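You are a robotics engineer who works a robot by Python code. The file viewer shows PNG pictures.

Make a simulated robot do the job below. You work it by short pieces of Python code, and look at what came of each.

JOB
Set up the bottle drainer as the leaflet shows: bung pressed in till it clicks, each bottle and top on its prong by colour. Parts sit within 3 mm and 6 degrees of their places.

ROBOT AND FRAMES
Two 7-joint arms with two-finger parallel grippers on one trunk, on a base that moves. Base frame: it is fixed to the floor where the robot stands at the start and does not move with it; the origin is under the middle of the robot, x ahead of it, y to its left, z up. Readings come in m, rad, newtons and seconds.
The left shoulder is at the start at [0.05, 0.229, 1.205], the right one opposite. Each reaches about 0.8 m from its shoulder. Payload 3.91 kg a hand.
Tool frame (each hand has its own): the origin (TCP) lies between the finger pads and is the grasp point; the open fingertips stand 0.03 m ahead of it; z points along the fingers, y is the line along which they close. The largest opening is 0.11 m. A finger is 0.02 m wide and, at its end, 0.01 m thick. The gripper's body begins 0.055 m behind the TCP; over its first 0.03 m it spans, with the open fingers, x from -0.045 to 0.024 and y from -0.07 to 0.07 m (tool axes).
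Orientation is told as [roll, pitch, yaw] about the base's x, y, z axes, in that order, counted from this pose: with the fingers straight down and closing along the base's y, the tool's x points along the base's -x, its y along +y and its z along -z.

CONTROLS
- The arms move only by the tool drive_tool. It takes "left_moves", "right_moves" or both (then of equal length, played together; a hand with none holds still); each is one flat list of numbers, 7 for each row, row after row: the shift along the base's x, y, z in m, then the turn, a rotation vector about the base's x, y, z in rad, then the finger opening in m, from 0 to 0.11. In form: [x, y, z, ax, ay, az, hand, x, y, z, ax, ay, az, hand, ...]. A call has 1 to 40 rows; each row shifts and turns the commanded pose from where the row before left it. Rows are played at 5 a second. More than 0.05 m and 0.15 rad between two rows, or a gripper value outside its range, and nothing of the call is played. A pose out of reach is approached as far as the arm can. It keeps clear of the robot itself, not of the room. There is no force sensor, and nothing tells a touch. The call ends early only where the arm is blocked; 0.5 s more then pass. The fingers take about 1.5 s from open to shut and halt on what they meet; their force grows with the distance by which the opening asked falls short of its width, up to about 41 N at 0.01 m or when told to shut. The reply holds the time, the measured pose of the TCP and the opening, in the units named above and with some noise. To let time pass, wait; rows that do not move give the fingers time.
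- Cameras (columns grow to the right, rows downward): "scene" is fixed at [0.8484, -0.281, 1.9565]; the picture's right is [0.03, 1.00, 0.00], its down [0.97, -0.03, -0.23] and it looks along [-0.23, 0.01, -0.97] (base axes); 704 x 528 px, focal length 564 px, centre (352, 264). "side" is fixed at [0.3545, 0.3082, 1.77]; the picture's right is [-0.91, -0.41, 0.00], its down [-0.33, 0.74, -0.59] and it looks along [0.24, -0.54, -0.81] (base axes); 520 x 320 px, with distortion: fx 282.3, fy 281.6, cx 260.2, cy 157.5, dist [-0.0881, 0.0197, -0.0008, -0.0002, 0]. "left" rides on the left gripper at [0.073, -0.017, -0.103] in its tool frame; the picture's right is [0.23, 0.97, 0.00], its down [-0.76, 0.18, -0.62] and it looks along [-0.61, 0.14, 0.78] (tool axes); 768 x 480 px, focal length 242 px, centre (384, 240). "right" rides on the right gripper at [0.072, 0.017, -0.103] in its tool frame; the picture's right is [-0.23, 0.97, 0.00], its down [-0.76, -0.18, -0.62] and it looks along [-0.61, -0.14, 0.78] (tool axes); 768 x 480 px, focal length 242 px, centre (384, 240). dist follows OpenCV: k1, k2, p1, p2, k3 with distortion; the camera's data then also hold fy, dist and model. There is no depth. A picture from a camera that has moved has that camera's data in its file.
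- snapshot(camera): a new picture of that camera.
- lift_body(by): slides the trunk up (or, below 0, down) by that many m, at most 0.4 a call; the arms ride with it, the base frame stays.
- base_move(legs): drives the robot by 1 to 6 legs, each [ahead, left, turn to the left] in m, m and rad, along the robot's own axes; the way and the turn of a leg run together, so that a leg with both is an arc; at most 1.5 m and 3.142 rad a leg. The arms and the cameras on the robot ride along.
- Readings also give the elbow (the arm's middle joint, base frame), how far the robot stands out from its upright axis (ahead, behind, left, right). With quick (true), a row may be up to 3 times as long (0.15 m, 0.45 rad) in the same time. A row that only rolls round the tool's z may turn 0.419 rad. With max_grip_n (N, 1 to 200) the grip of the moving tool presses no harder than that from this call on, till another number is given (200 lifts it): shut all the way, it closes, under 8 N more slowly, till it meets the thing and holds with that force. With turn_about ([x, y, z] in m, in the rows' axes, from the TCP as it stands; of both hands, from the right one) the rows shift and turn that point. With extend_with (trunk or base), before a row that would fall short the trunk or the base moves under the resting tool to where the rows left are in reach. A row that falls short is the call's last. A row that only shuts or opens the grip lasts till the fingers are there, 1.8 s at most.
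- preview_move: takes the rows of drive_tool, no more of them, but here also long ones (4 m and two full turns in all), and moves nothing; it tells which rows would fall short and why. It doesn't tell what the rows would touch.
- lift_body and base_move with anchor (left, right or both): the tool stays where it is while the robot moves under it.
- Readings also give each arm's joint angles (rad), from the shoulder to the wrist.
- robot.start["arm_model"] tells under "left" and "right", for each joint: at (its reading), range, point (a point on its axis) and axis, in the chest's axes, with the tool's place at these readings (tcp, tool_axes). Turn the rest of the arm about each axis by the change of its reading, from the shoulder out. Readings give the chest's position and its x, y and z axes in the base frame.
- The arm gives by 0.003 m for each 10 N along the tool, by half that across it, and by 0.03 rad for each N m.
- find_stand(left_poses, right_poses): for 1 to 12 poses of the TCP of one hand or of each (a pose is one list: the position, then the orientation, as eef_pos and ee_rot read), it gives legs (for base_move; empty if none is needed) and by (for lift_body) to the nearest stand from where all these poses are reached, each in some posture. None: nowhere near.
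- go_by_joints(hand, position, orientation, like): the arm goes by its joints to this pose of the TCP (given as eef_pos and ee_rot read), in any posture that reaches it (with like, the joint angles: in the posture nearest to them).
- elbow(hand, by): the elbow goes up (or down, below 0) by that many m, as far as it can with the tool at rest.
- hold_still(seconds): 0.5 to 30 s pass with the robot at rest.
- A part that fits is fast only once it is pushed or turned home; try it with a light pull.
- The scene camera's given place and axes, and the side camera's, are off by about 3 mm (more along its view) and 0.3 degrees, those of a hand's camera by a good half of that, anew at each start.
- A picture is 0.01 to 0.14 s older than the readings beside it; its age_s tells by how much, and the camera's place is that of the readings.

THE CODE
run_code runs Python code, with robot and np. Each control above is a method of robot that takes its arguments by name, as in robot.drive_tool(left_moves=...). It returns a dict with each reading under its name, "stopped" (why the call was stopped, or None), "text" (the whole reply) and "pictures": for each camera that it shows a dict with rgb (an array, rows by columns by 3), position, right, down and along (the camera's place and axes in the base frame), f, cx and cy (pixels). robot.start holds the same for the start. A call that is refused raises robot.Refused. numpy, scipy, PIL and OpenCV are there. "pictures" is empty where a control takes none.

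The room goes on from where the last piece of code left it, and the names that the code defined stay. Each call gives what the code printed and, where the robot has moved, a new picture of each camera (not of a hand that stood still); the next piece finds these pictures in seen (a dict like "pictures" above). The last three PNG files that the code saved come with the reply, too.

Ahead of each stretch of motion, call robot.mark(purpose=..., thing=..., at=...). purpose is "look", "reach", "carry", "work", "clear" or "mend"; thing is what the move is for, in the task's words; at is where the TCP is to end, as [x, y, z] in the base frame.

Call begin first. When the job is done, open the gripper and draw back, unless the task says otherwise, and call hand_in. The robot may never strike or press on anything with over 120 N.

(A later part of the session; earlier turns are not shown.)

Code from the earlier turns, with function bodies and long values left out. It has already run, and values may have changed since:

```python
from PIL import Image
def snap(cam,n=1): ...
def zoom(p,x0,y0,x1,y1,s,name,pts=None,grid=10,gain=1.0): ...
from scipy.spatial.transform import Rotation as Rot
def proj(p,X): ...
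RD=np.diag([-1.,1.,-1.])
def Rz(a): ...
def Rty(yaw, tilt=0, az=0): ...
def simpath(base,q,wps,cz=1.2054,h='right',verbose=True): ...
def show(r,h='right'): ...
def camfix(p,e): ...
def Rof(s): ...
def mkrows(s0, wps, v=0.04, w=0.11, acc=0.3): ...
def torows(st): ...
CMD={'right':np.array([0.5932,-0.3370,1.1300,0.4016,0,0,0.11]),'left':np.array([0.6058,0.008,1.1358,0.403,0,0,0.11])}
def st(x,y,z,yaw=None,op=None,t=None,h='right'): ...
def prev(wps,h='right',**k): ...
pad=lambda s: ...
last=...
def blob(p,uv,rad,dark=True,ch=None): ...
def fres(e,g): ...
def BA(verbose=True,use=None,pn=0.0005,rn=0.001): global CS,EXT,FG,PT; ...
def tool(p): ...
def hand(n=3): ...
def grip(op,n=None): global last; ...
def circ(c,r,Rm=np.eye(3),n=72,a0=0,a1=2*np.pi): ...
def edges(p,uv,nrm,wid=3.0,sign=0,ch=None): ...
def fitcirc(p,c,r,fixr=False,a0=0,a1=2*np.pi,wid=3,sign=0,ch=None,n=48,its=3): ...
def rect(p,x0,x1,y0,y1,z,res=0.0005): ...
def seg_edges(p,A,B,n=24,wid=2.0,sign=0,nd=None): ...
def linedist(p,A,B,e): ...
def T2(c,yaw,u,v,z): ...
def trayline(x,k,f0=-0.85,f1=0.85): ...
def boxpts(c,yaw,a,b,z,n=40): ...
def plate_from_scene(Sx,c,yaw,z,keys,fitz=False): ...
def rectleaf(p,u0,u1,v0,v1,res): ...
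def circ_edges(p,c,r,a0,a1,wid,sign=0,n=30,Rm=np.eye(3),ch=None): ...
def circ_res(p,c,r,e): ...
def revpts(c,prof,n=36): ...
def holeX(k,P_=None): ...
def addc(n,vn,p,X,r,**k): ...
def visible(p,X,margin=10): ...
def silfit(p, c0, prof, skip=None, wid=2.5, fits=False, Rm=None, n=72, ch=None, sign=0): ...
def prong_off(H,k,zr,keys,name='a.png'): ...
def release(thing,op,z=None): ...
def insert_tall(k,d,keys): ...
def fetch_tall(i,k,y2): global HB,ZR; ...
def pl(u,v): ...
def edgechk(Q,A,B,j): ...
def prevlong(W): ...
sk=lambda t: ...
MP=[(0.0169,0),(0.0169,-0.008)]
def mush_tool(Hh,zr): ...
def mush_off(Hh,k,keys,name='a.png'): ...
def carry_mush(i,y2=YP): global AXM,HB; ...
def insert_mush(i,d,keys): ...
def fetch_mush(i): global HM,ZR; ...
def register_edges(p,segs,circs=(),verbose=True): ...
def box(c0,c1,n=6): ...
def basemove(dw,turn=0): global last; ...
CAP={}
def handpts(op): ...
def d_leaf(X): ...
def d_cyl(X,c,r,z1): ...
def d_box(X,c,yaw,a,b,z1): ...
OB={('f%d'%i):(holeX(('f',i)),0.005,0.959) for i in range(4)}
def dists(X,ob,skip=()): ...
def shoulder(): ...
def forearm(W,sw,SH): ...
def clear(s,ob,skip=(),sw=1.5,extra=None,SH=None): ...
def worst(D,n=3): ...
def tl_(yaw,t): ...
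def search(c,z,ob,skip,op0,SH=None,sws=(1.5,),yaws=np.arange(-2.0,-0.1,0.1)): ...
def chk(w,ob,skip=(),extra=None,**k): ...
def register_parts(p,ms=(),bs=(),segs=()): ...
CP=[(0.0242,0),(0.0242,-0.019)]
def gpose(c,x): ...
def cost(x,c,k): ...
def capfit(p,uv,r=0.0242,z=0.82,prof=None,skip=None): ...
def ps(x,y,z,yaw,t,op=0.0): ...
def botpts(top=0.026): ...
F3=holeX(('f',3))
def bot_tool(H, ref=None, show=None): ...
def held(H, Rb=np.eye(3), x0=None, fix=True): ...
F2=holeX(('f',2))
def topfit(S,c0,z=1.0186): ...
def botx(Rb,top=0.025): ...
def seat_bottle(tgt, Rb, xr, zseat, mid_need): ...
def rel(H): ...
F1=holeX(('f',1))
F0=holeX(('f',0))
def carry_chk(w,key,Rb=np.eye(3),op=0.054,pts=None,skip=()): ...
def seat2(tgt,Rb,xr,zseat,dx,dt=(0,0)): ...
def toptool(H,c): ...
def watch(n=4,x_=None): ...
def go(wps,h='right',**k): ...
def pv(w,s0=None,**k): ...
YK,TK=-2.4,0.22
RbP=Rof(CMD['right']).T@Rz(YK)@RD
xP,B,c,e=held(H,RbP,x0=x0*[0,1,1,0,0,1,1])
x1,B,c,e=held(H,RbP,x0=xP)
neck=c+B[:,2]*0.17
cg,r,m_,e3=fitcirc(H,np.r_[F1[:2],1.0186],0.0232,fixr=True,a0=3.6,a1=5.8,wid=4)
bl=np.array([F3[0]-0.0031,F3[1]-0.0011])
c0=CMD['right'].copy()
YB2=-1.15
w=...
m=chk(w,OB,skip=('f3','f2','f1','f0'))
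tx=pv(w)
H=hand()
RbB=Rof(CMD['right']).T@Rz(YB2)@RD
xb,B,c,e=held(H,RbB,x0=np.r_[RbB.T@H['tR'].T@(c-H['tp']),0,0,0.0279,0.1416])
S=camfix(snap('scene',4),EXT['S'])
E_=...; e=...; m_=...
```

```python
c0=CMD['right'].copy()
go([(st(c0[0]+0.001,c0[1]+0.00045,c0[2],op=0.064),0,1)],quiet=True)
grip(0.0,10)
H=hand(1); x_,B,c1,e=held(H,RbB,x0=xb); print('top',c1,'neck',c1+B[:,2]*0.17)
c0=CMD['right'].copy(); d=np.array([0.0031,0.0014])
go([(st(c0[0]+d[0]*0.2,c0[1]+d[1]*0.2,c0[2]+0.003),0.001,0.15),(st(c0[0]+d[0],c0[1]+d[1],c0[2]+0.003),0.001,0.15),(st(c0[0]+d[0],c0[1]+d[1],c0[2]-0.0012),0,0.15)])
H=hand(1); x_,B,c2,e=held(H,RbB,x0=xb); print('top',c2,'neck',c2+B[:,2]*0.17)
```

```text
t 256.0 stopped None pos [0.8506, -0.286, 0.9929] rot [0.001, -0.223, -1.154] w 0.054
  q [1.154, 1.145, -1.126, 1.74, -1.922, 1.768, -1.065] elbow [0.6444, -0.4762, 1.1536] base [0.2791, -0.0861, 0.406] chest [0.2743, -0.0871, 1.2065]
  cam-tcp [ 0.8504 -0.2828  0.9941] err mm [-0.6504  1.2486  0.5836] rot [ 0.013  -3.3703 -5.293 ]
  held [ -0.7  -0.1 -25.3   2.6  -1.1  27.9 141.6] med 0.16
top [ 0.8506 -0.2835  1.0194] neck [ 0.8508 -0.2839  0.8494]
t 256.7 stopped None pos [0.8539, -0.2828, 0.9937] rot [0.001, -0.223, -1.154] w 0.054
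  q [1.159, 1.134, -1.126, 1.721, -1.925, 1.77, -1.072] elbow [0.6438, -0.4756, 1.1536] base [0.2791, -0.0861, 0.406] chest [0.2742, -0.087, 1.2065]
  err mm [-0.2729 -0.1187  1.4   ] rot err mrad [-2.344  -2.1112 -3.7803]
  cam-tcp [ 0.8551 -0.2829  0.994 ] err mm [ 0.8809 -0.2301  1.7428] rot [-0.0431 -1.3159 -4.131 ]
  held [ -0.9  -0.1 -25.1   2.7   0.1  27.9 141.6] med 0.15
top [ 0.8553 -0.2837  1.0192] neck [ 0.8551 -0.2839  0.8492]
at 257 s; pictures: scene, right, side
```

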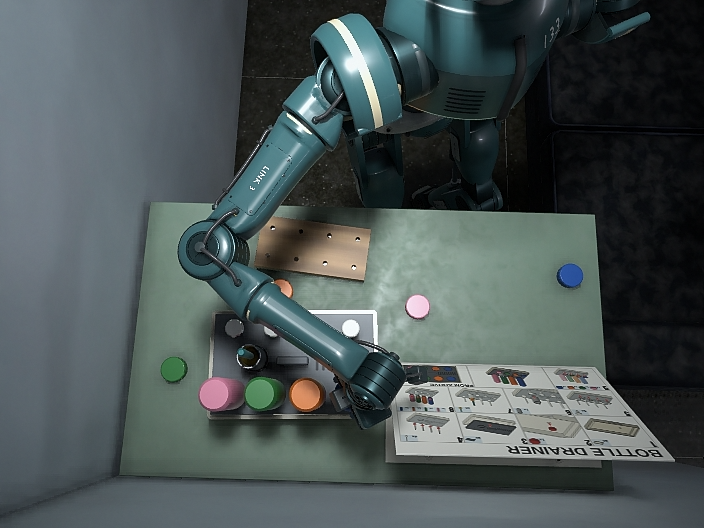

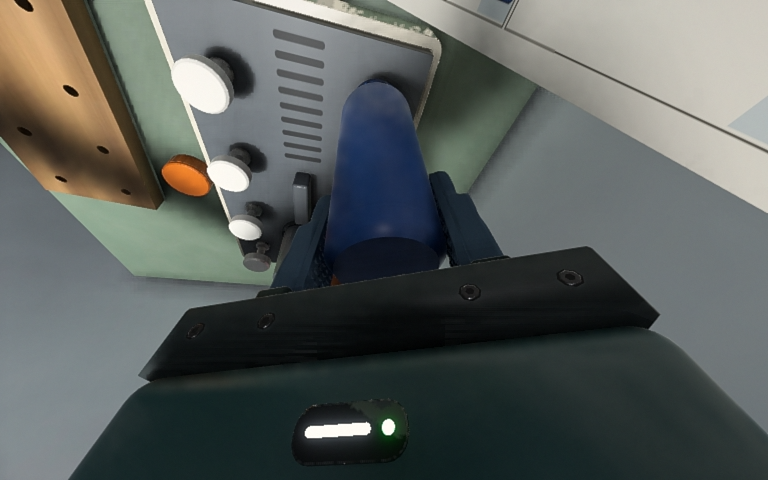

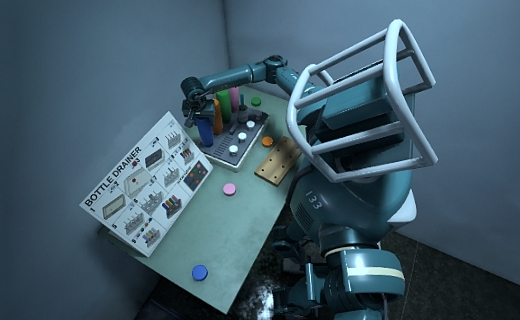

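```python
robot.mark(purpose='clear',thing='blue bottle',at=[float(v) for v in CMD['right'][:3]])
grip(0.0,3)
grip(0.08)
for i in range(3):
    H=hand(1); c,e=toptool(H,np.r_[F3[:2],1.0185])
OB['bB']=(np.r_[F3[:2],1.02],0.0285,1.021)
N=[holeX(('n',i)) for i in range(4)]
print(CAP)
def tab(c,z,ob,skip,ts=(0,0.12,0.25),yaws=(-0.1,-0.3,-0.5,-0.7,-0.9,-1.1,-1.3,-1.5),op=0.064):
    for t in ts:
        print('  t',t,' '.join('%.1f:%s'%(y,worst(clear(ps(c[0],c[1],z,y,t,op),ob,skip=skip)[0],1)) for y in yaws))
def seated(*ii):
    ob=dict(OB)
    for i in ii: ob['n%d'%i]=(N[i],0.025,0.890)
    return ob
print('blue n3'); tab(N[3],0.902,OB,('n3',))
print('pink n0 (no green)'); tab(N[0],0.902,seated(3),('n0',))
print('pink n0 (green on)'); tab(N[0],0.902,seated(3,1),('n0',))
print('green pick (pink on)'); tab(CAP['G'],0.834,seated(0,3),('cG',),op=0.07)
print('green n1 (pink on)'); tab(N[1],0.902,seated(0,3),('n1',))
print('orange pick'); tab(CAP['O'],0.834,seated(0,1,3),('cO',),op=0.07)
print('orange n2'); tab(N[2],0.902,seated(0,1,3),('n2',))
```

```text
t 257.2 stopped None pos [0.8538, -0.2828, 0.9937] rot [0.001, -0.223, -1.154] w 0.0545
  q [1.157, 1.134, -1.126, 1.723, -1.925, 1.77, -1.072] elbow [0.6438, -0.4756, 1.1536] base [0.2791, -0.0861, 0.406] chest [0.2741, -0.0871, 1.2066]
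t 258.0 stopped None pos [0.8537, -0.2817, 0.9917] rot [0.001, -0.223, -1.154] w 0.08
  q [1.155, 1.134, -1.127, 1.723, -1.927, 1.766, -1.07] elbow [0.6438, -0.4756, 1.1536] base [0.2791, -0.0861, 0.406] chest [0.2743, -0.0871, 1.2065]
  cam-tcp [ 0.8535 -0.2833  0.9934] err mm [-0.6593 -0.6206  1.1005] rot [-0.1669 -3.3725 -3.2121]
   top [ 0.8542 -0.2856  1.0185] tool [ -7.78  -0.25 -23.98] 0.15
  cam-tcp [ 0.8535 -0.2833  0.9934] err mm [-0.6593 -0.6206  1.1005] rot [-0.1669 -3.3725 -3.2121]
   top [ 0.854  -0.2856  1.0185] tool [ -7.76  -0.37 -23.98] 0.14
  cam-tcp [ 0.8535 -0.2833  0.9934] err mm [-0.6593 -0.6206  1.1005] rot [-0.1669 -3.3725 -3.2121]
   top [ 0.854  -0.2856  1.0185] tool [ -7.74  -0.36 -23.99] 0.14
{'P': array([ 0.6828, -0.1401,  0.82  ]), 'O': array([ 0.6418, -0.4208,  0.82  ]), 'G': array([ 0.7941, -0.6345,  0.82  ]), 'B': array([0.6286, 0.1798, 0.82  ])}
blue n3
  t 0 -0.1:n2 0.012 -0.3:n2 0.011 -0.5:n2 0.015 -0.7:n2 0.021 -0.9:tray 0.023 -1.1:tray 0.023 -1.3:tray 0.023 -1.5:tray 0.023
  t 0.12 -0.1:n2 0.012 -0.3:n2 0.011 -0.5:n2 0.014 -0.7:n2 0.019 -0.9:tray 0.022 -1.1:tray 0.022 -1.3:tray 0.022 -1.5:tray 0.022
  t 0.25 -0.1:n2 0.012 -0.3:n2 0.012 -0.5:n2 0.012 -0.7:n2 0.016 -0.9:tray 0.021 -1.1:tray 0.021 -1.3:tray 0.021 -1.5:tray 0.021
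pink n0 (no green)
  t 0 -0.1:n1 0.012 -0.3:n1 0.011 -0.5:cup 0.004 -0.7:cup -0.001 -0.9:cup -0.001 -1.1:cup -0.001 -1.3:cup -0.002 -1.5:brush 0.001
  t 0.12 -0.1:n1 0.012 -0.3:cup 0.010 -0.5:cup 0.003 -0.7:cup -0.002 -0.9:cup -0.001 -1.1:cup -0.001 -1.3:cup -0.002 -1.5:brush -0.005
  t 0.25 -0.1:n1 0.011 -0.3:cup 0.006 -0.5:cup 0.001 -0.7:cup -0.002 -0.9:cup -0.001 -1.1:cup -0.001 -1.3:cup -0.003 -1.5:brush -0.004
pink n0 (green on)
  t 0 -0.1:n1 0.003 -0.3:n1 0.003 -0.5:cup 0.004 -0.7:cup -0.001 -0.9:cup -0.001 -1.1:cup -0.001 -1.3:cup -0.002 -1.5:brush 0.001
  t 0.12 -0.1:n1 0.003 -0.3:n1 0.003 -0.5:cup 0.003 -0.7:cup -0.002 -0.9:cup -0.001 -1.1:cup -0.001 -1.3:cup -0.002 -1.5:brush -0.005
  t 0.25 -0.1:n1 0.003 -0.3:n1 0.003 -0.5:cup 0.001 -0.7:cup -0.002 -0.9:cup -0.001 -1.1:cup -0.001 -1.3:cup -0.003 -1.5:brush -0.004
green pick (pink on)
  t 0 -0.1:tray 0.028 -0.3:tray 0.028 -0.5:tray 0.029 -0.7:tray 0.033 -0.9:tray 0.038 -1.1:bP 0.040 -1.3:bP 0.022 -1.5:bP 0.010
  t 0.12 -0.1:tray 0.028 -0.3:tray 0.027 -0.5:tray 0.029 -0.7:tray 0.032 -0.9:tray 0.037 -1.1:cup 0.035 -1.3:bP 0.020 -1.5:bP 0.001
  t 0.25 -0.1:tray 0.028 -0.3:tray 0.027 -0.5:tray 0.028 -0.7:n0 0.026 -0.9:n0 0.025 -1.1:cup 0.023 -1.3:bP 0.021 -1.5:bP -0.003
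green n1 (pink on)
  t 0 -0.1:n0 0.003 -0.3:n0 0.003 -0.5:n0 0.006 -0.7:n0 0.013 -0.9:brush 0.013 -1.1:brush 0.015 -1.3:brush 0.020 -1.5:cup 0.011
  t 0.12 -0.1:n0 0.004 -0.3:n0 0.004 -0.5:n0 0.006 -0.7:n0 0.011 -0.9:n0 0.018 -1.1:brush 0.021 -1.3:cup 0.016 -1.5:cup 0.009
  t 0.25 -0.1:n0 0.004 -0.3:n0 0.004 -0.5:n0 0.004 -0.7:n0 0.008 -0.9:n0 0.015 -1.1:cup 0.020 -1.3:cup 0.013 -1.5:cup 0.005
orange pick
  t 0 -0.1:n1 0.020 -0.3:n1 0.018 -0.5:tray 0.013 -0.7:tray 0.006 -0.9:tray 0.000 -1.1:tray 0.000 -1.3:n1 -0.001 -1.5:tray 0.000
  t 0.12 -0.1:tray 0.028 -0.3:tray 0.019 -0.5:tray 0.012 -0.7:tray 0.005 -0.9:tray 0.000 -1.1:tray 0.000 -1.3:tray 0.000 -1.5:tray 0.000
  t 0.25 -0.1:tray 0.024 -0.3:tray 0.016 -0.5:tray 0.009 -0.7:tray 0.003 -0.9:tray 0.000 -1.1:tray 0.000 -1.3:tray 0.000 -1.5:tray 0.000
orange n2
  t 0 -0.1:n1 0.003 -0.3:n3 0.003 -0.5:n3 0.006 -0.7:n3 0.013 -0.9:n3 0.022 -1.1:tray 0.023 -1.3:tray 0.023 -1.5:tray 0.023
  t 0.12 -0.1:n3 0.003 -0.3:n3 0.003 -0.5:n1 0.006 -0.7:n1 0.011 -0.9:n1 0.018 -1.1:tray 0.022 -1.3:tray 0.022 -1.5:tray 0.022
  t 0.25 -0.1:n3 0.003 -0.3:n3 0.003 -0.5:n1 0.004 -0.7:n1 0.008 -0.9:n1 0.015 -1.1:tray 0.021 -1.3:tray 0.021 -1.5:tray 0.021
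at 258 s; pictures: scene, right, side
```

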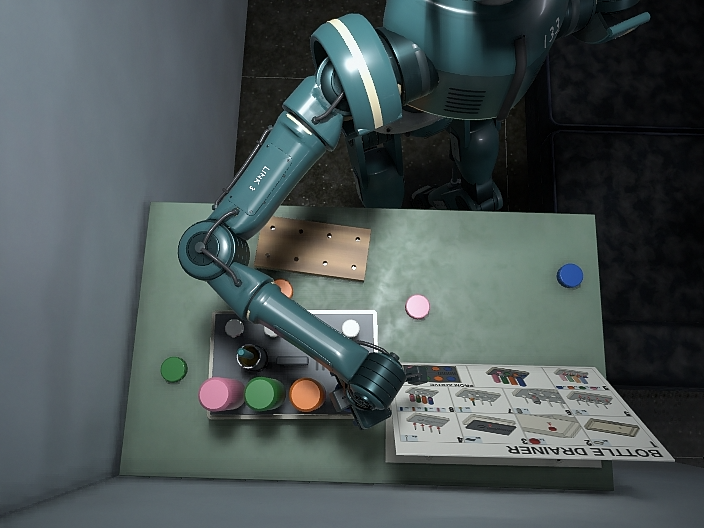

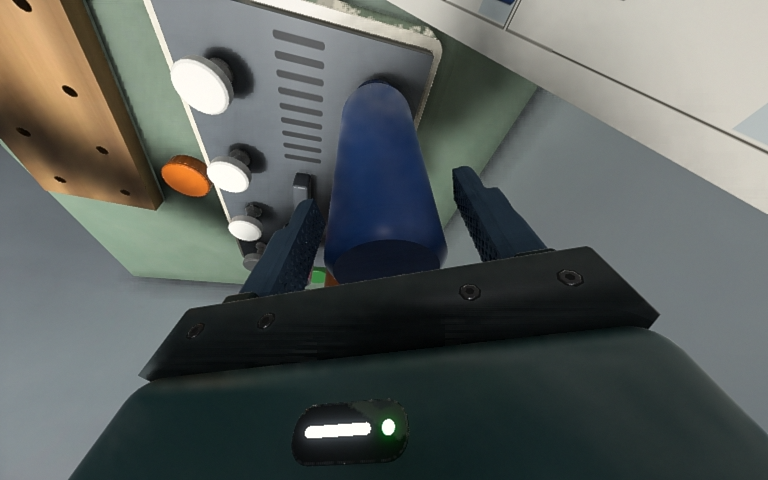

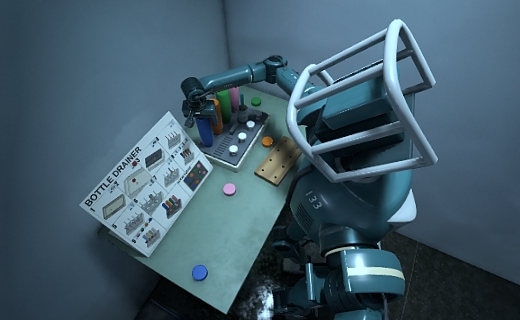

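```python
TC_=0.13
c0=CMD['right'].copy(); cB=CAP['B']
w=[(st(c0[0]-0.002,c0[1],1.085,op=0.084),0.02,0.7),(ps(0.73,-0.20,1.085,-1.0,0.17,0.078),0.06,1),(ps(0.64,0.12,0.95,-0.8,TC_,0.07),0.05,1),(ps(cB[0],cB[1],0.885,-0.8,TC_,0.07),0,0.8)]
w2=[(ps(cB[0],cB[1],0.8345,-0.8,TC_,0.07),0,0.6)]
w3=[(ps(cB[0]+0.002,cB[1]-0.005,0.90,-0.8,TC_,0.07),0.04,0.9),(ps(0.70,-0.18,0.95,-0.9,TC_,0.07),0.05,1),(ps(N[3][0],N[3][1],0.94,-0.9,TC_,0.07),0,0.8)]
m=chk(w,OB,skip=('f3','f2','f1','f0')); tx=pv(w); print(tx); print(pv(w+w2)); print(pv(w+w2+w3)); chk(w+w2+w3,OB,skip=('f3','f2','f1','f0','cB','bB'))
assert m>0.008 and 'every row' in pv(w+w2+w3)
robot.mark(purpose='reach',thing='blue top',at=[float(cB[0]),float(cB[1]),0.8345])
go(w)
H=hand()
cB_,dr,m_,e=capfit(H,proj(H,cB)[0]); print(cB_,dr,m_)
zoom(H,300,90,480,240,5,'a.png',pts=e,grid=20,gain=1.5)
S=camfix(snap('scene',4),EXT['S']); E_=[]
for F in (F3,F2,F1,F0):
    c_,m_,e=topfit(S,F); print(np.round((c_-F)[:2]*1000,1),round(m_,2)); E_+=list(e)+list(proj(S,np.r_[F[:2],1.0186]))
zoom(S,180,300,390,440,6,'b.png',pts=E_,gain=1.3)
```

```text
path 21 rows, dmax 0.534, bB 0.010 bO 0.022 leaf 0.031 cB 0.035 bG 0.090
every row is in reach
every row is in reach
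every row is in reach
  path 37 rows, dmax 0.545, bO 0.022 n3 0.029 leaf 0.031 n2 0.036 tray 0.059
t 263.2 stopped None pos [0.6273, 0.1795, 0.8852] rot [0.002, -0.127, -0.807] w 0.0699
  q [1.318, -0.176, -1.696, 1.161, -1.84, 1.506, -0.557] elbow [0.6519, -0.0953, 1.1295] base [0.2791, -0.0861, 0.406] chest [0.2748, -0.0876, 1.2064]
  err mm [-1.2824 -0.3208  0.2   ] rot err mrad [ 3.5363  0.6549 -6.7437]
  cam-tcp [0.6271 0.1797 0.8841] err mm [-1.5148 -0.1229 -0.9281] rot [ 4.2613  0.5657 -6.6201]
[0.6271 0.1811 0.82  ] -0.00032997260607353103 0.23651441789618843
[0.6 0.3] 0.18
[0.9 1.2] 0.12
[-0.   0.4] 0.16
[0.2 0.4] 0.13
at 263 s; pictures: scene, right, side, a.png, b.png
```

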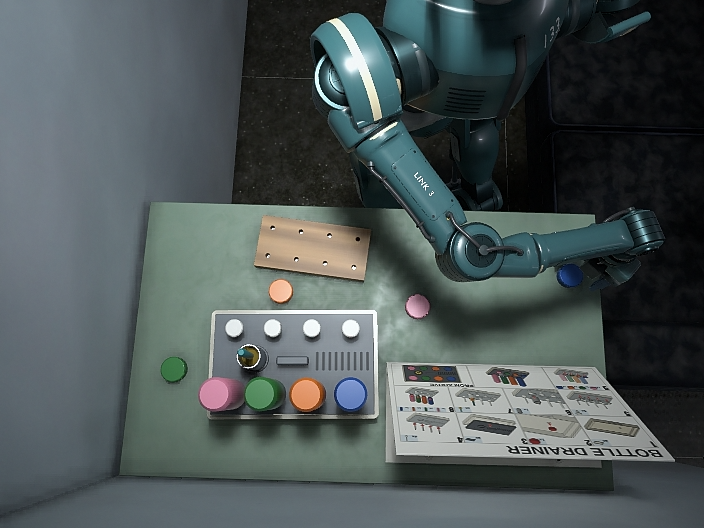

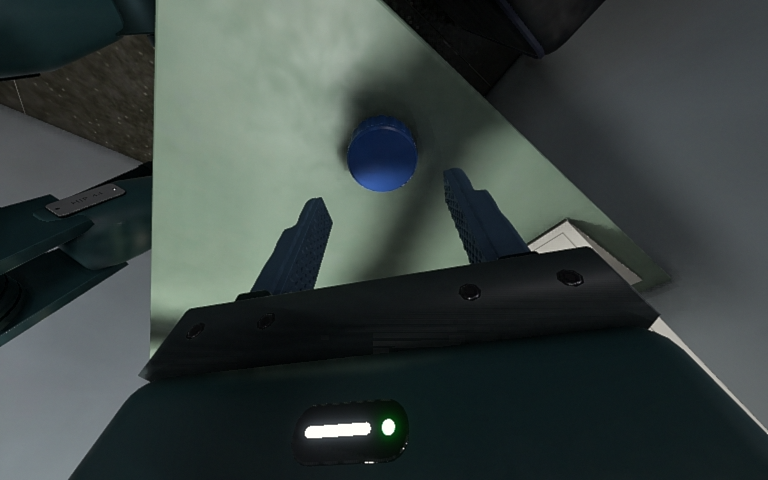

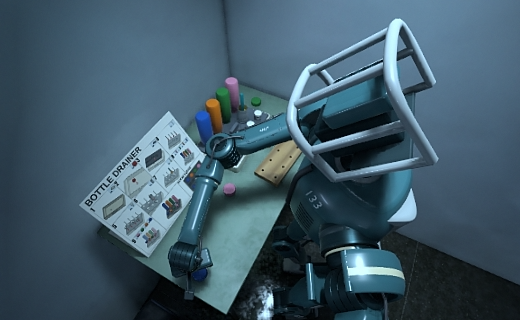

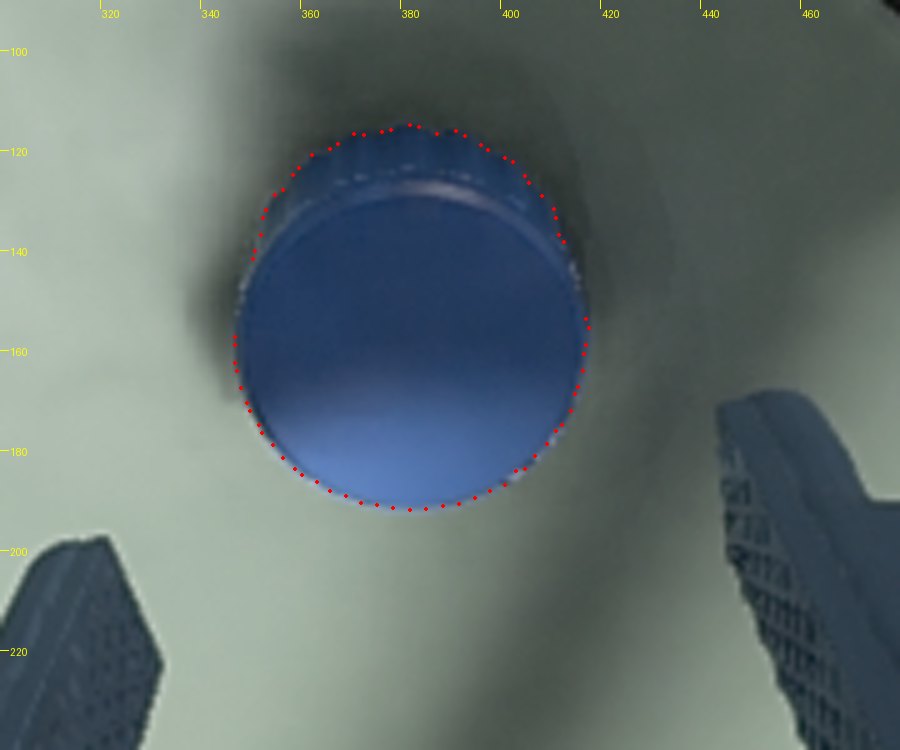

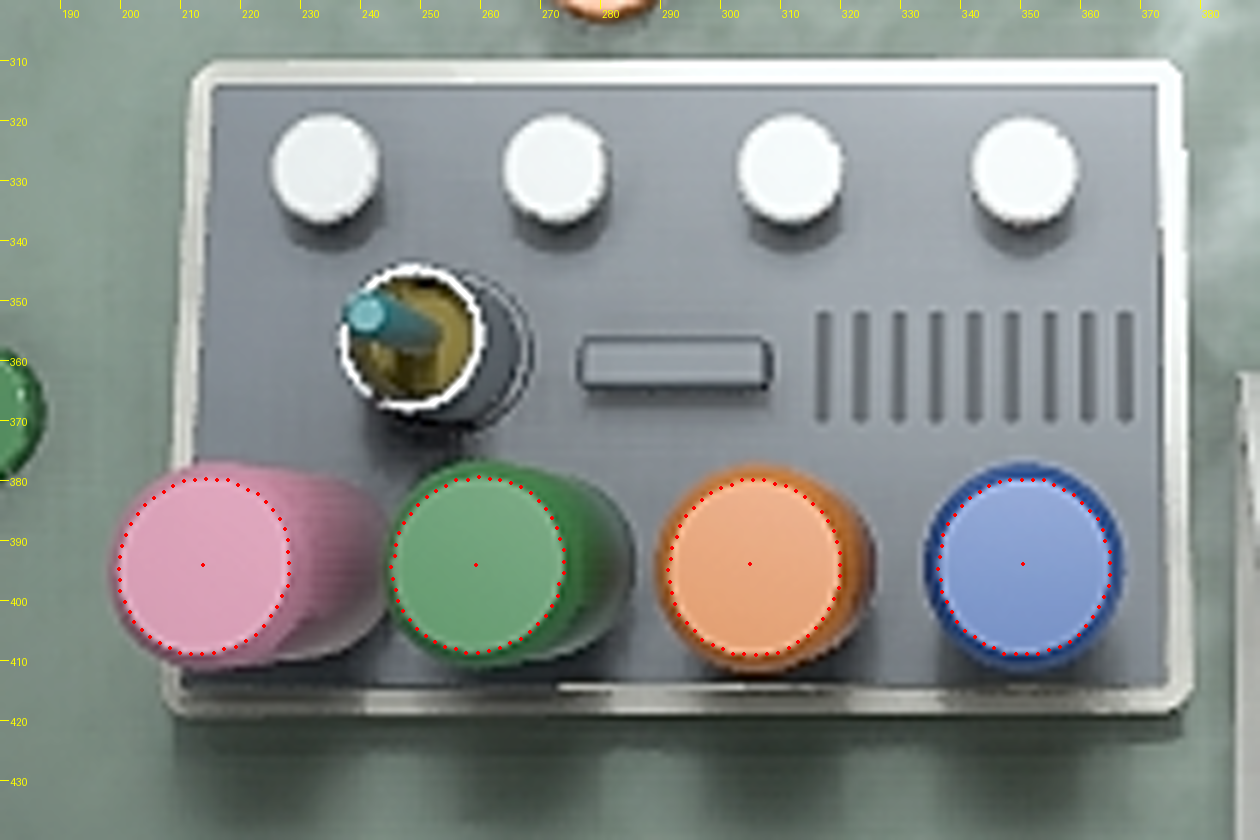

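```python
SM=S; NM=[]
for i in range(4):
    c,r,m_,e=fitcirc(S,np.r_[N[i][:2],0.8845],0.0168,wid=2,sign=-1); NM.append(c); print(i,np.round((c-N[i])[:2]*1000,1),round(r,4),round(m_,2))
def camside(yaw): return np.array([-np.cos(yaw),-np.sin(yaw)])
def sync(H):
    e=((H['tp']+np.array(last['right_eef_pos']))/2-CMD['right'][:3]); CMD['right'][:3]+=e
    rv=Rot.from_matrix(H['tR']@Rof(CMD['right']).T).as_rotvec(); CMD['right'][3]+=rv[2]*0.8; CMD['right'][4:6]+=rv[:2]*0.8
def cap_tool(H,zoff):
    # held top: fit with its upper face zoff below the TCP
    c=H['tp']+H['tR']@[0,0,zoff]; c[2]=H['tp'][2]-zoff
    for wid in (6,3): c,dr,m_,e=silfit(H,c,CP,fits=False,wid=wid,skip=lambda a:(a<22 or a>338 or 150<a<200))
    return c,m_,e
def pick_top(H,c,yaw,t):
    rel=c[:2]-H['tp'][:2]; sync(H); p=CMD['right'][:2]+rel+camside(yaw)*0.022*np.sin(t)
    go([(ps(p[0],p[1],0.8345,yaw,t,0.06),0,0.55)]); grip(0.0,10)
    H=hand(); z0=(H['tp'][2]+last['right_eef_pos'][2])/2
    c,m_,e=cap_tool(H,z0-0.82); ct=H['tR'].T@(c-H['tp']); print('  top in hand',np.round(ct*1000,1),round(m_,2),'z0',z0); return H,ct,z0,e
HB1,ctB,zB,e=pick_top(H,cB_,-0.8,TC_)
zoom(HB1,310,130,460,270,6,'a.png',pts=e,grid=20,gain=1.8)
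assert 0.044<last['right_gripper_width']<0.051
def cap_pose(c,ct,yaw,t,z):
    s=ps(c[0],c[1],z,yaw,t); s[:2]-=(Rof(s)@ct)[:2]; return s
def cappts(ct): return np.vstack([circ(ct+[0,0,z],0.025,n=16) for z in(0,0.022)])
c0=CMD['right'].copy(); sB=cap_pose(N[3],ctB,-0.9,TC_,0.935)
w=[(ps(c0[0]+0.002,c0[1]-0.005,0.90,-0.8,TC_),0.04,0.9),(ps(0.70,-0.18,0.95,-0.9,TC_),0.05,1),(sB,0,0.8)]
assert carry_chk(w,'cB',op=0.049,pts=cappts(ctB))>0.008
robot.mark(purpose='carry',thing='blue top onto its short prong',at=[float(sB[0]),float(sB[1]),0.903])
go(w)
H=hand()
Image.fromarray(H['rgb']).resize((1536,960),Image.BICUBIC).save('h.png')
```

```text
0 [-0.9  0.7] 0.0165 0.17
1 [-1.1 -0.7] 0.0158 0.23
2 [-0.3  0.3] 0.0165 0.23
3 [0.3 0.6] 0.0164 0.15
t 264.7 stopped None pos [0.6259, 0.1832, 0.8348] rot [0.002, -0.127, -0.8] w 0.0612
  q [1.23, -0.222, -1.758, 1.042, -1.885, 1.419, -0.599] elbow [0.6355, -0.0895, 1.1061] base [0.2791, -0.0861, 0.406] chest [0.2748, -0.0876, 1.2064]
  err mm [0.6477 0.1298 0.3   ] rot err mrad [3.534  0.6672 0.2563]
t 266.1 stopped None pos [0.626, 0.1832, 0.8349] rot [0.002, -0.127, -0.8] w 0.0484
  q [1.23, -0.222, -1.758, 1.042, -1.885, 1.419, -0.599] elbow [0.6355, -0.0895, 1.1061] base [0.2791, -0.0861, 0.406] chest [0.2748, -0.0876, 1.2064]
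  cam-tcp [0.6256 0.1828 0.8355] err mm [ 0.3492 -0.2817  0.9677] rot [ 2.3145 -0.5944 -0.7631]
  top in hand [-1.6  0.3 15.5] 0.26 z0 0.8351838422632871
  path 17 rows, dmax 0.550, n3 0.009 n2 0.033 tray 0.045 bB 0.048 bO 0.079
17 rows: every row is in reach
t 269.9 stopped None pos [0.73, -0.2757, 0.9343] rot [-0.001, -0.134, -0.897] w 0.0484
  q [1.41, 1.388, -1.702, 2.19, -1.881, 1.426, -0.997] elbow [0.5953, -0.5261, 1.1954] base [0.2791, -0.0861, 0.406] chest [0.2748, -0.0876, 1.2064]
  err mm [ 1.0184  1.4614 -0.7   ] rot err mrad [-3.7469 -1.7155  2.8684]
  cam-tcp [ 0.7315 -0.2778  0.9348] err mm [ 2.4744 -0.6603 -0.1854] rot [-2.9601 -4.4983  1.6451]
at 270 s; pictures: scene, right, side, a.png, h.png
```

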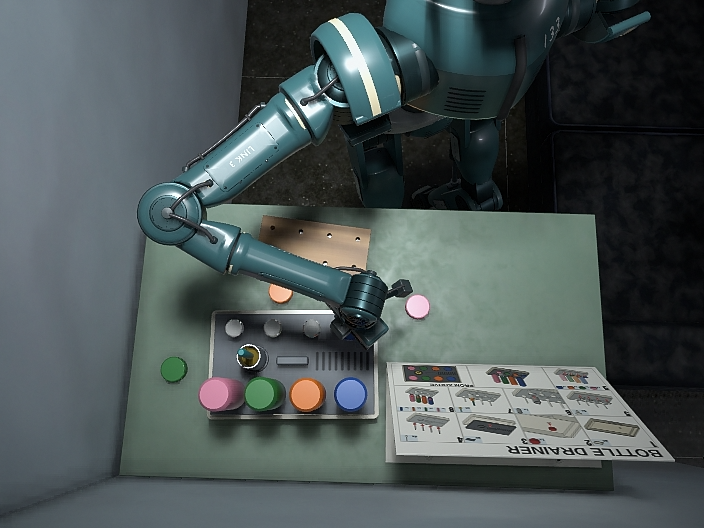

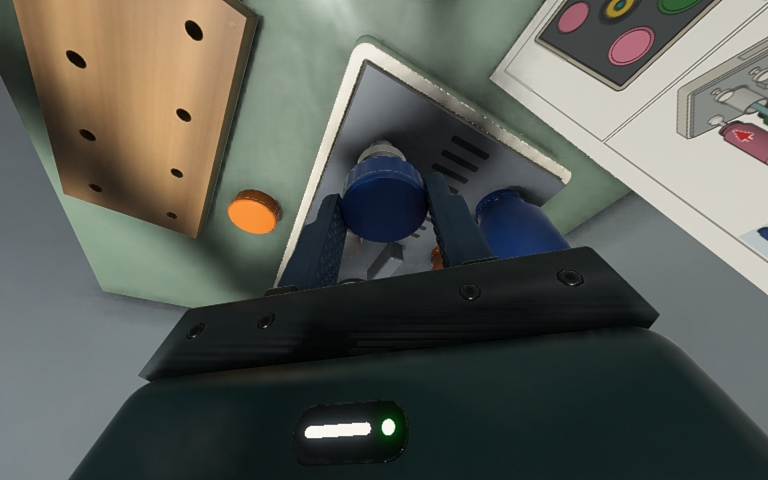

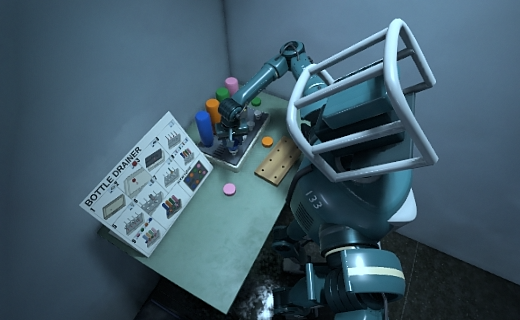

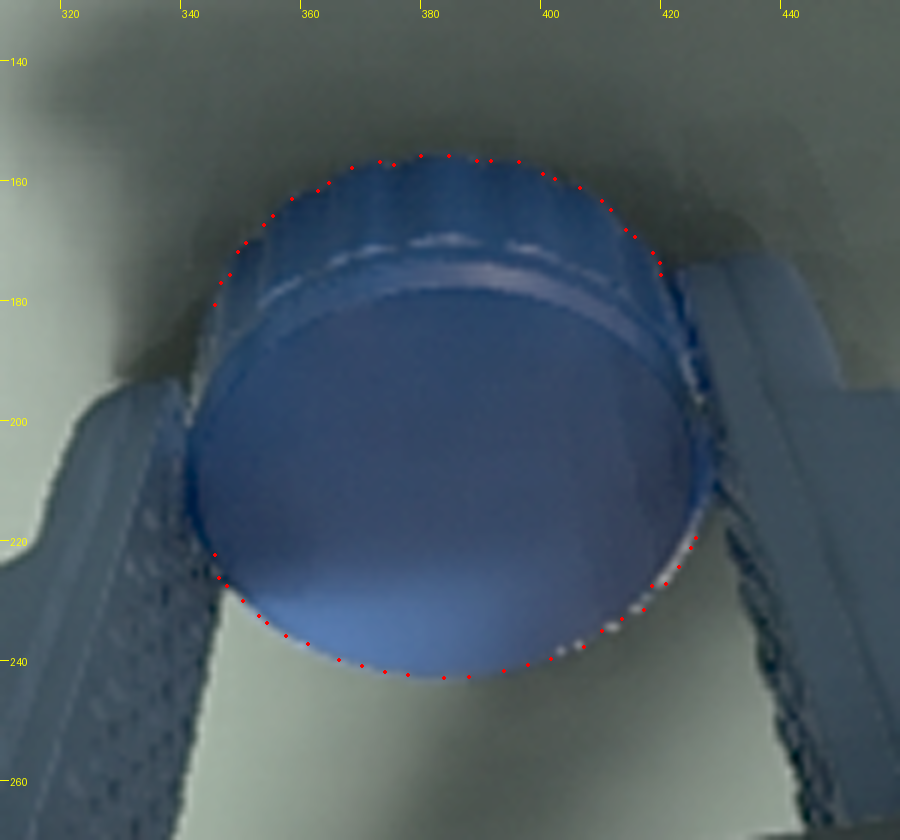

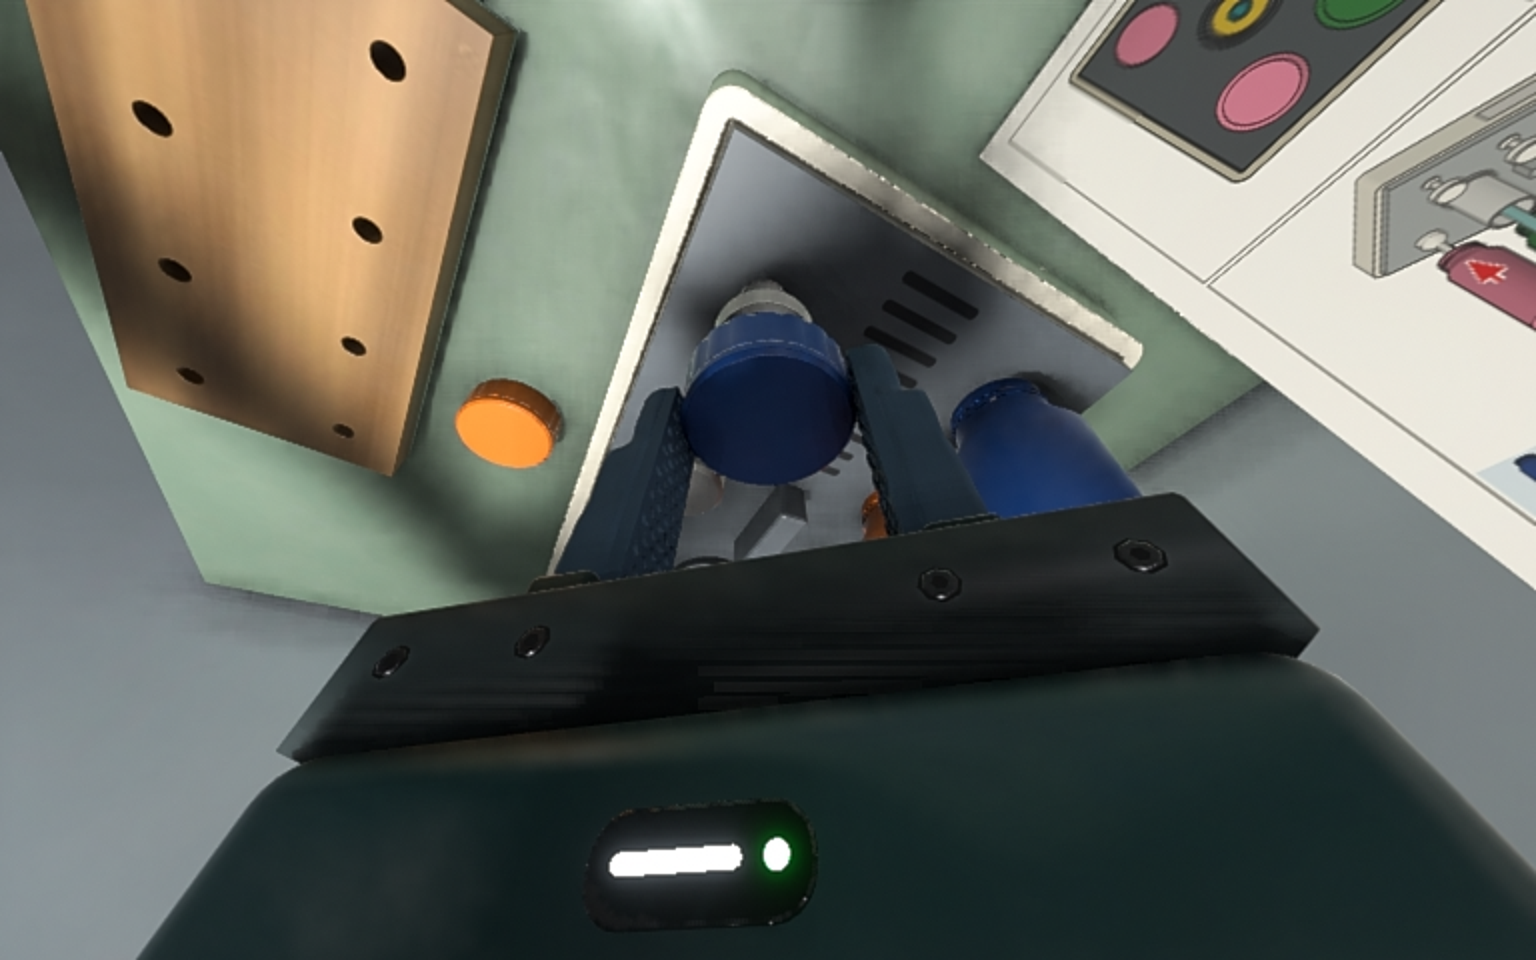

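```python
def align_top(H,i,zoff,name='a.png',sk=lambda a:not(205<a<325)):
    c,m1,e1=cap_tool(H,zoff); print('  top',c,'in hand',np.round(H['tR'].T@(c-H['tp'])*1000,1),round(m1,2))
    X=N[i]+[0,0,0.035]
    for wid in(4,2): X,dr,m2,e2=silfit(H,X,MP,skip=sk,wid=wid)
    print('  prong',X,round(m2,2),'model',N[i],'-> top minus prong',np.round((c-X)[:2]*1000,1),' minus model',np.round((c-N[i])[:2]*1000,1))
    zoom(H,320,115,450,260,7,name,pts=np.vstack([e1,e2]),grid=20,gain=1.6); return c,X
c,X=align_top(H,3,zB-0.82)
```

```text
top [ 0.7336 -0.2806  0.9196] in hand [-1.4 -0.1 15.5] 0.24
  prong [ 0.7324 -0.2784  0.8843] 0.05 model [ 0.7314 -0.2798  0.8493] -> top minus prong [ 1.2 -2.1]  minus model [ 2.2 -0.8]
at 270 s; pictures: a.png
```

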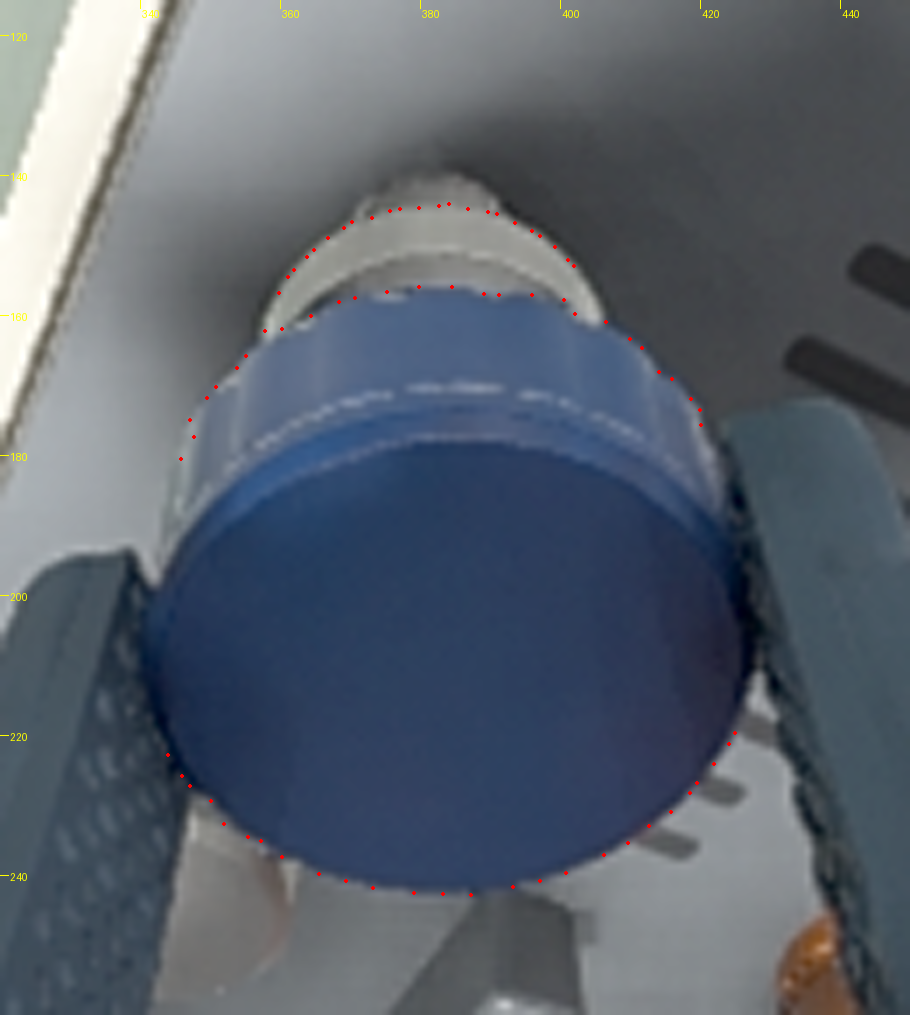

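```python
def face(H,c0,r=0.0225,fixr=False):
    c=np.array(c0,float)
    for wid in(3,1.5): c,r,m_,e=fitcirc(H,c,r,fixr=fixr,wid=wid)
    return c,r,m_,e
for HH,z in((HB1,HB1['tp'][2]-(zB-0.82)),(H,H['tp'][2]-(zB-0.82))):
    c0,_,_=cap_tool(HH,zB-0.82)
    cf,rf,m_,e=face(HH,np.r_[c0[:2],z],0.0222); print(cf,rf,m_,'vs outline',np.round((cf-c0)*1000,1),'tool',np.round(HH['tR'].T@(cf-HH['tp'])*1000,1))
a=np.arctan2(*((H['position']-X)[[1,0]]))
for r in(0.0169,0.016):
    cm,rm_,m_,e2=fitcirc(H,np.r_[X[:2],0.8843],r,fixr=True,a0=a-0.75,a1=a+0.75,wid=3,sign=1); print('mush top edge',r,cm,m_)
pts=[np.array([pl(u,0.1556) for u in np.linspace(-0.09,0.09,14)]),np.array([pl(-0.0928,v) for v in np.linspace(0.0,0.155,14)])]
zoom(H,300,50,500,260,5,'a.png',pts=np.vstack([e,e2]+[proj(H,p_) for p_ in pts]),grid=20,gain=1.6)
```

```text
[0.6287 0.1796 0.8203] 0.02327663300859196 0.11644195760458949 vs outline [ 0.3 -0.9  0. ] tool [-2.5 -0.1 15.6]
[ 0.7343 -0.2815  0.9196] 0.02327584640641678 0.14876777155697385 vs outline [ 0.7 -0.9  0. ] tool [-2.5 -0.1 15.7]
mush top edge 0.0169 [ 0.7328 -0.279   0.8843] 0.09063119442666127
mush top edge 0.016 [ 0.7323 -0.2781  0.8843] 0.07015568965417808
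at 270 s; pictures: a.png
```

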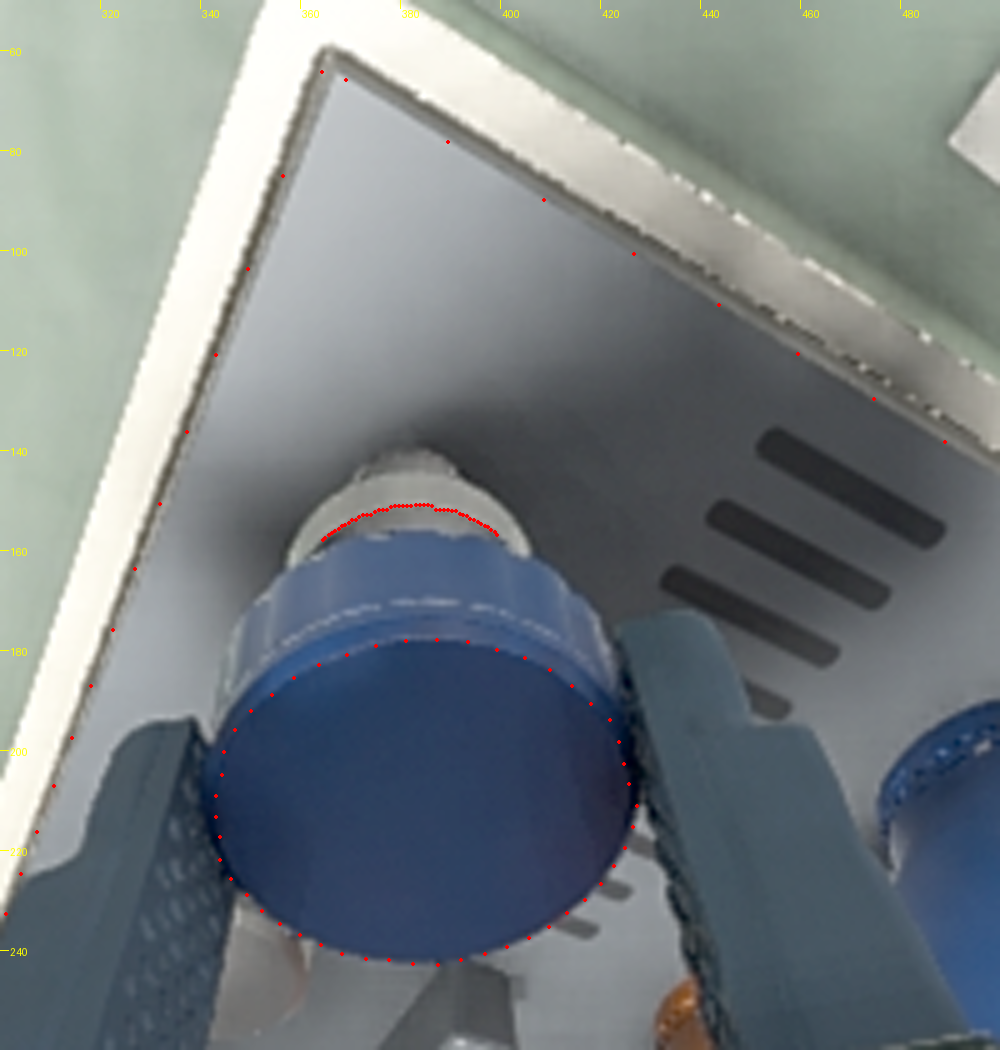

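```python
def face_tool(H,ct):
    c=H['tp']+H['tR']@ct; cf,rf,m_,e=face(H,c,0.0232); t=H['tR'].T@(cf-H['tp']); print('   face',cf,'r %.4f'%rf,round(m_,2),'tool',np.round(t*1000,1)); return cf,e
cfB=np.array([-0.0025,-0.0001,0.0156])
def lower_top(d,z):
    c0=CMD['right'].copy()
    go([(st(c0[0]+d[0],c0[1]+d[1],c0[2]-0.01),0.005,0.35),(st(c0[0]+d[0],c0[1]+d[1],z),0,0.3)])
lower_top(np.array([-0.0013,0.0021]),0.9025)
H=hand(); cf,e=face_tool(H,cfB)
zoom(H,300,50,500,260,5,'a.png',pts=np.vstack([e]+[proj(H,p_) for p_ in pts]),grid=20,gain=1.6)
```

```text
t 271.0 stopped None pos [0.7285, -0.2753, 0.9046] rot [-0.001, -0.136, -0.897] w 0.0484
  q [1.342, 1.351, -1.735, 2.157, -1.953, 1.354, -0.965] elbow [0.6074, -0.5202, 1.1826] base [0.2791, -0.0861, 0.406] chest [0.2743, -0.0875, 1.2065]
  err mm [ 0.8184 -0.2386  2.1   ] rot err mrad [-5.3116 -2.9612  2.8674]
  cam-tcp [ 0.7283 -0.2742  0.9041] err mm [0.5783 0.816  1.6222] rot [-4.0989 -4.9834  3.7064]
   face [ 0.7311 -0.2778  0.889 ] r 0.0232 0.14 tool [-2.5 -0.1 15.6]
at 271 s; pictures: scene, right, side, a.png
```

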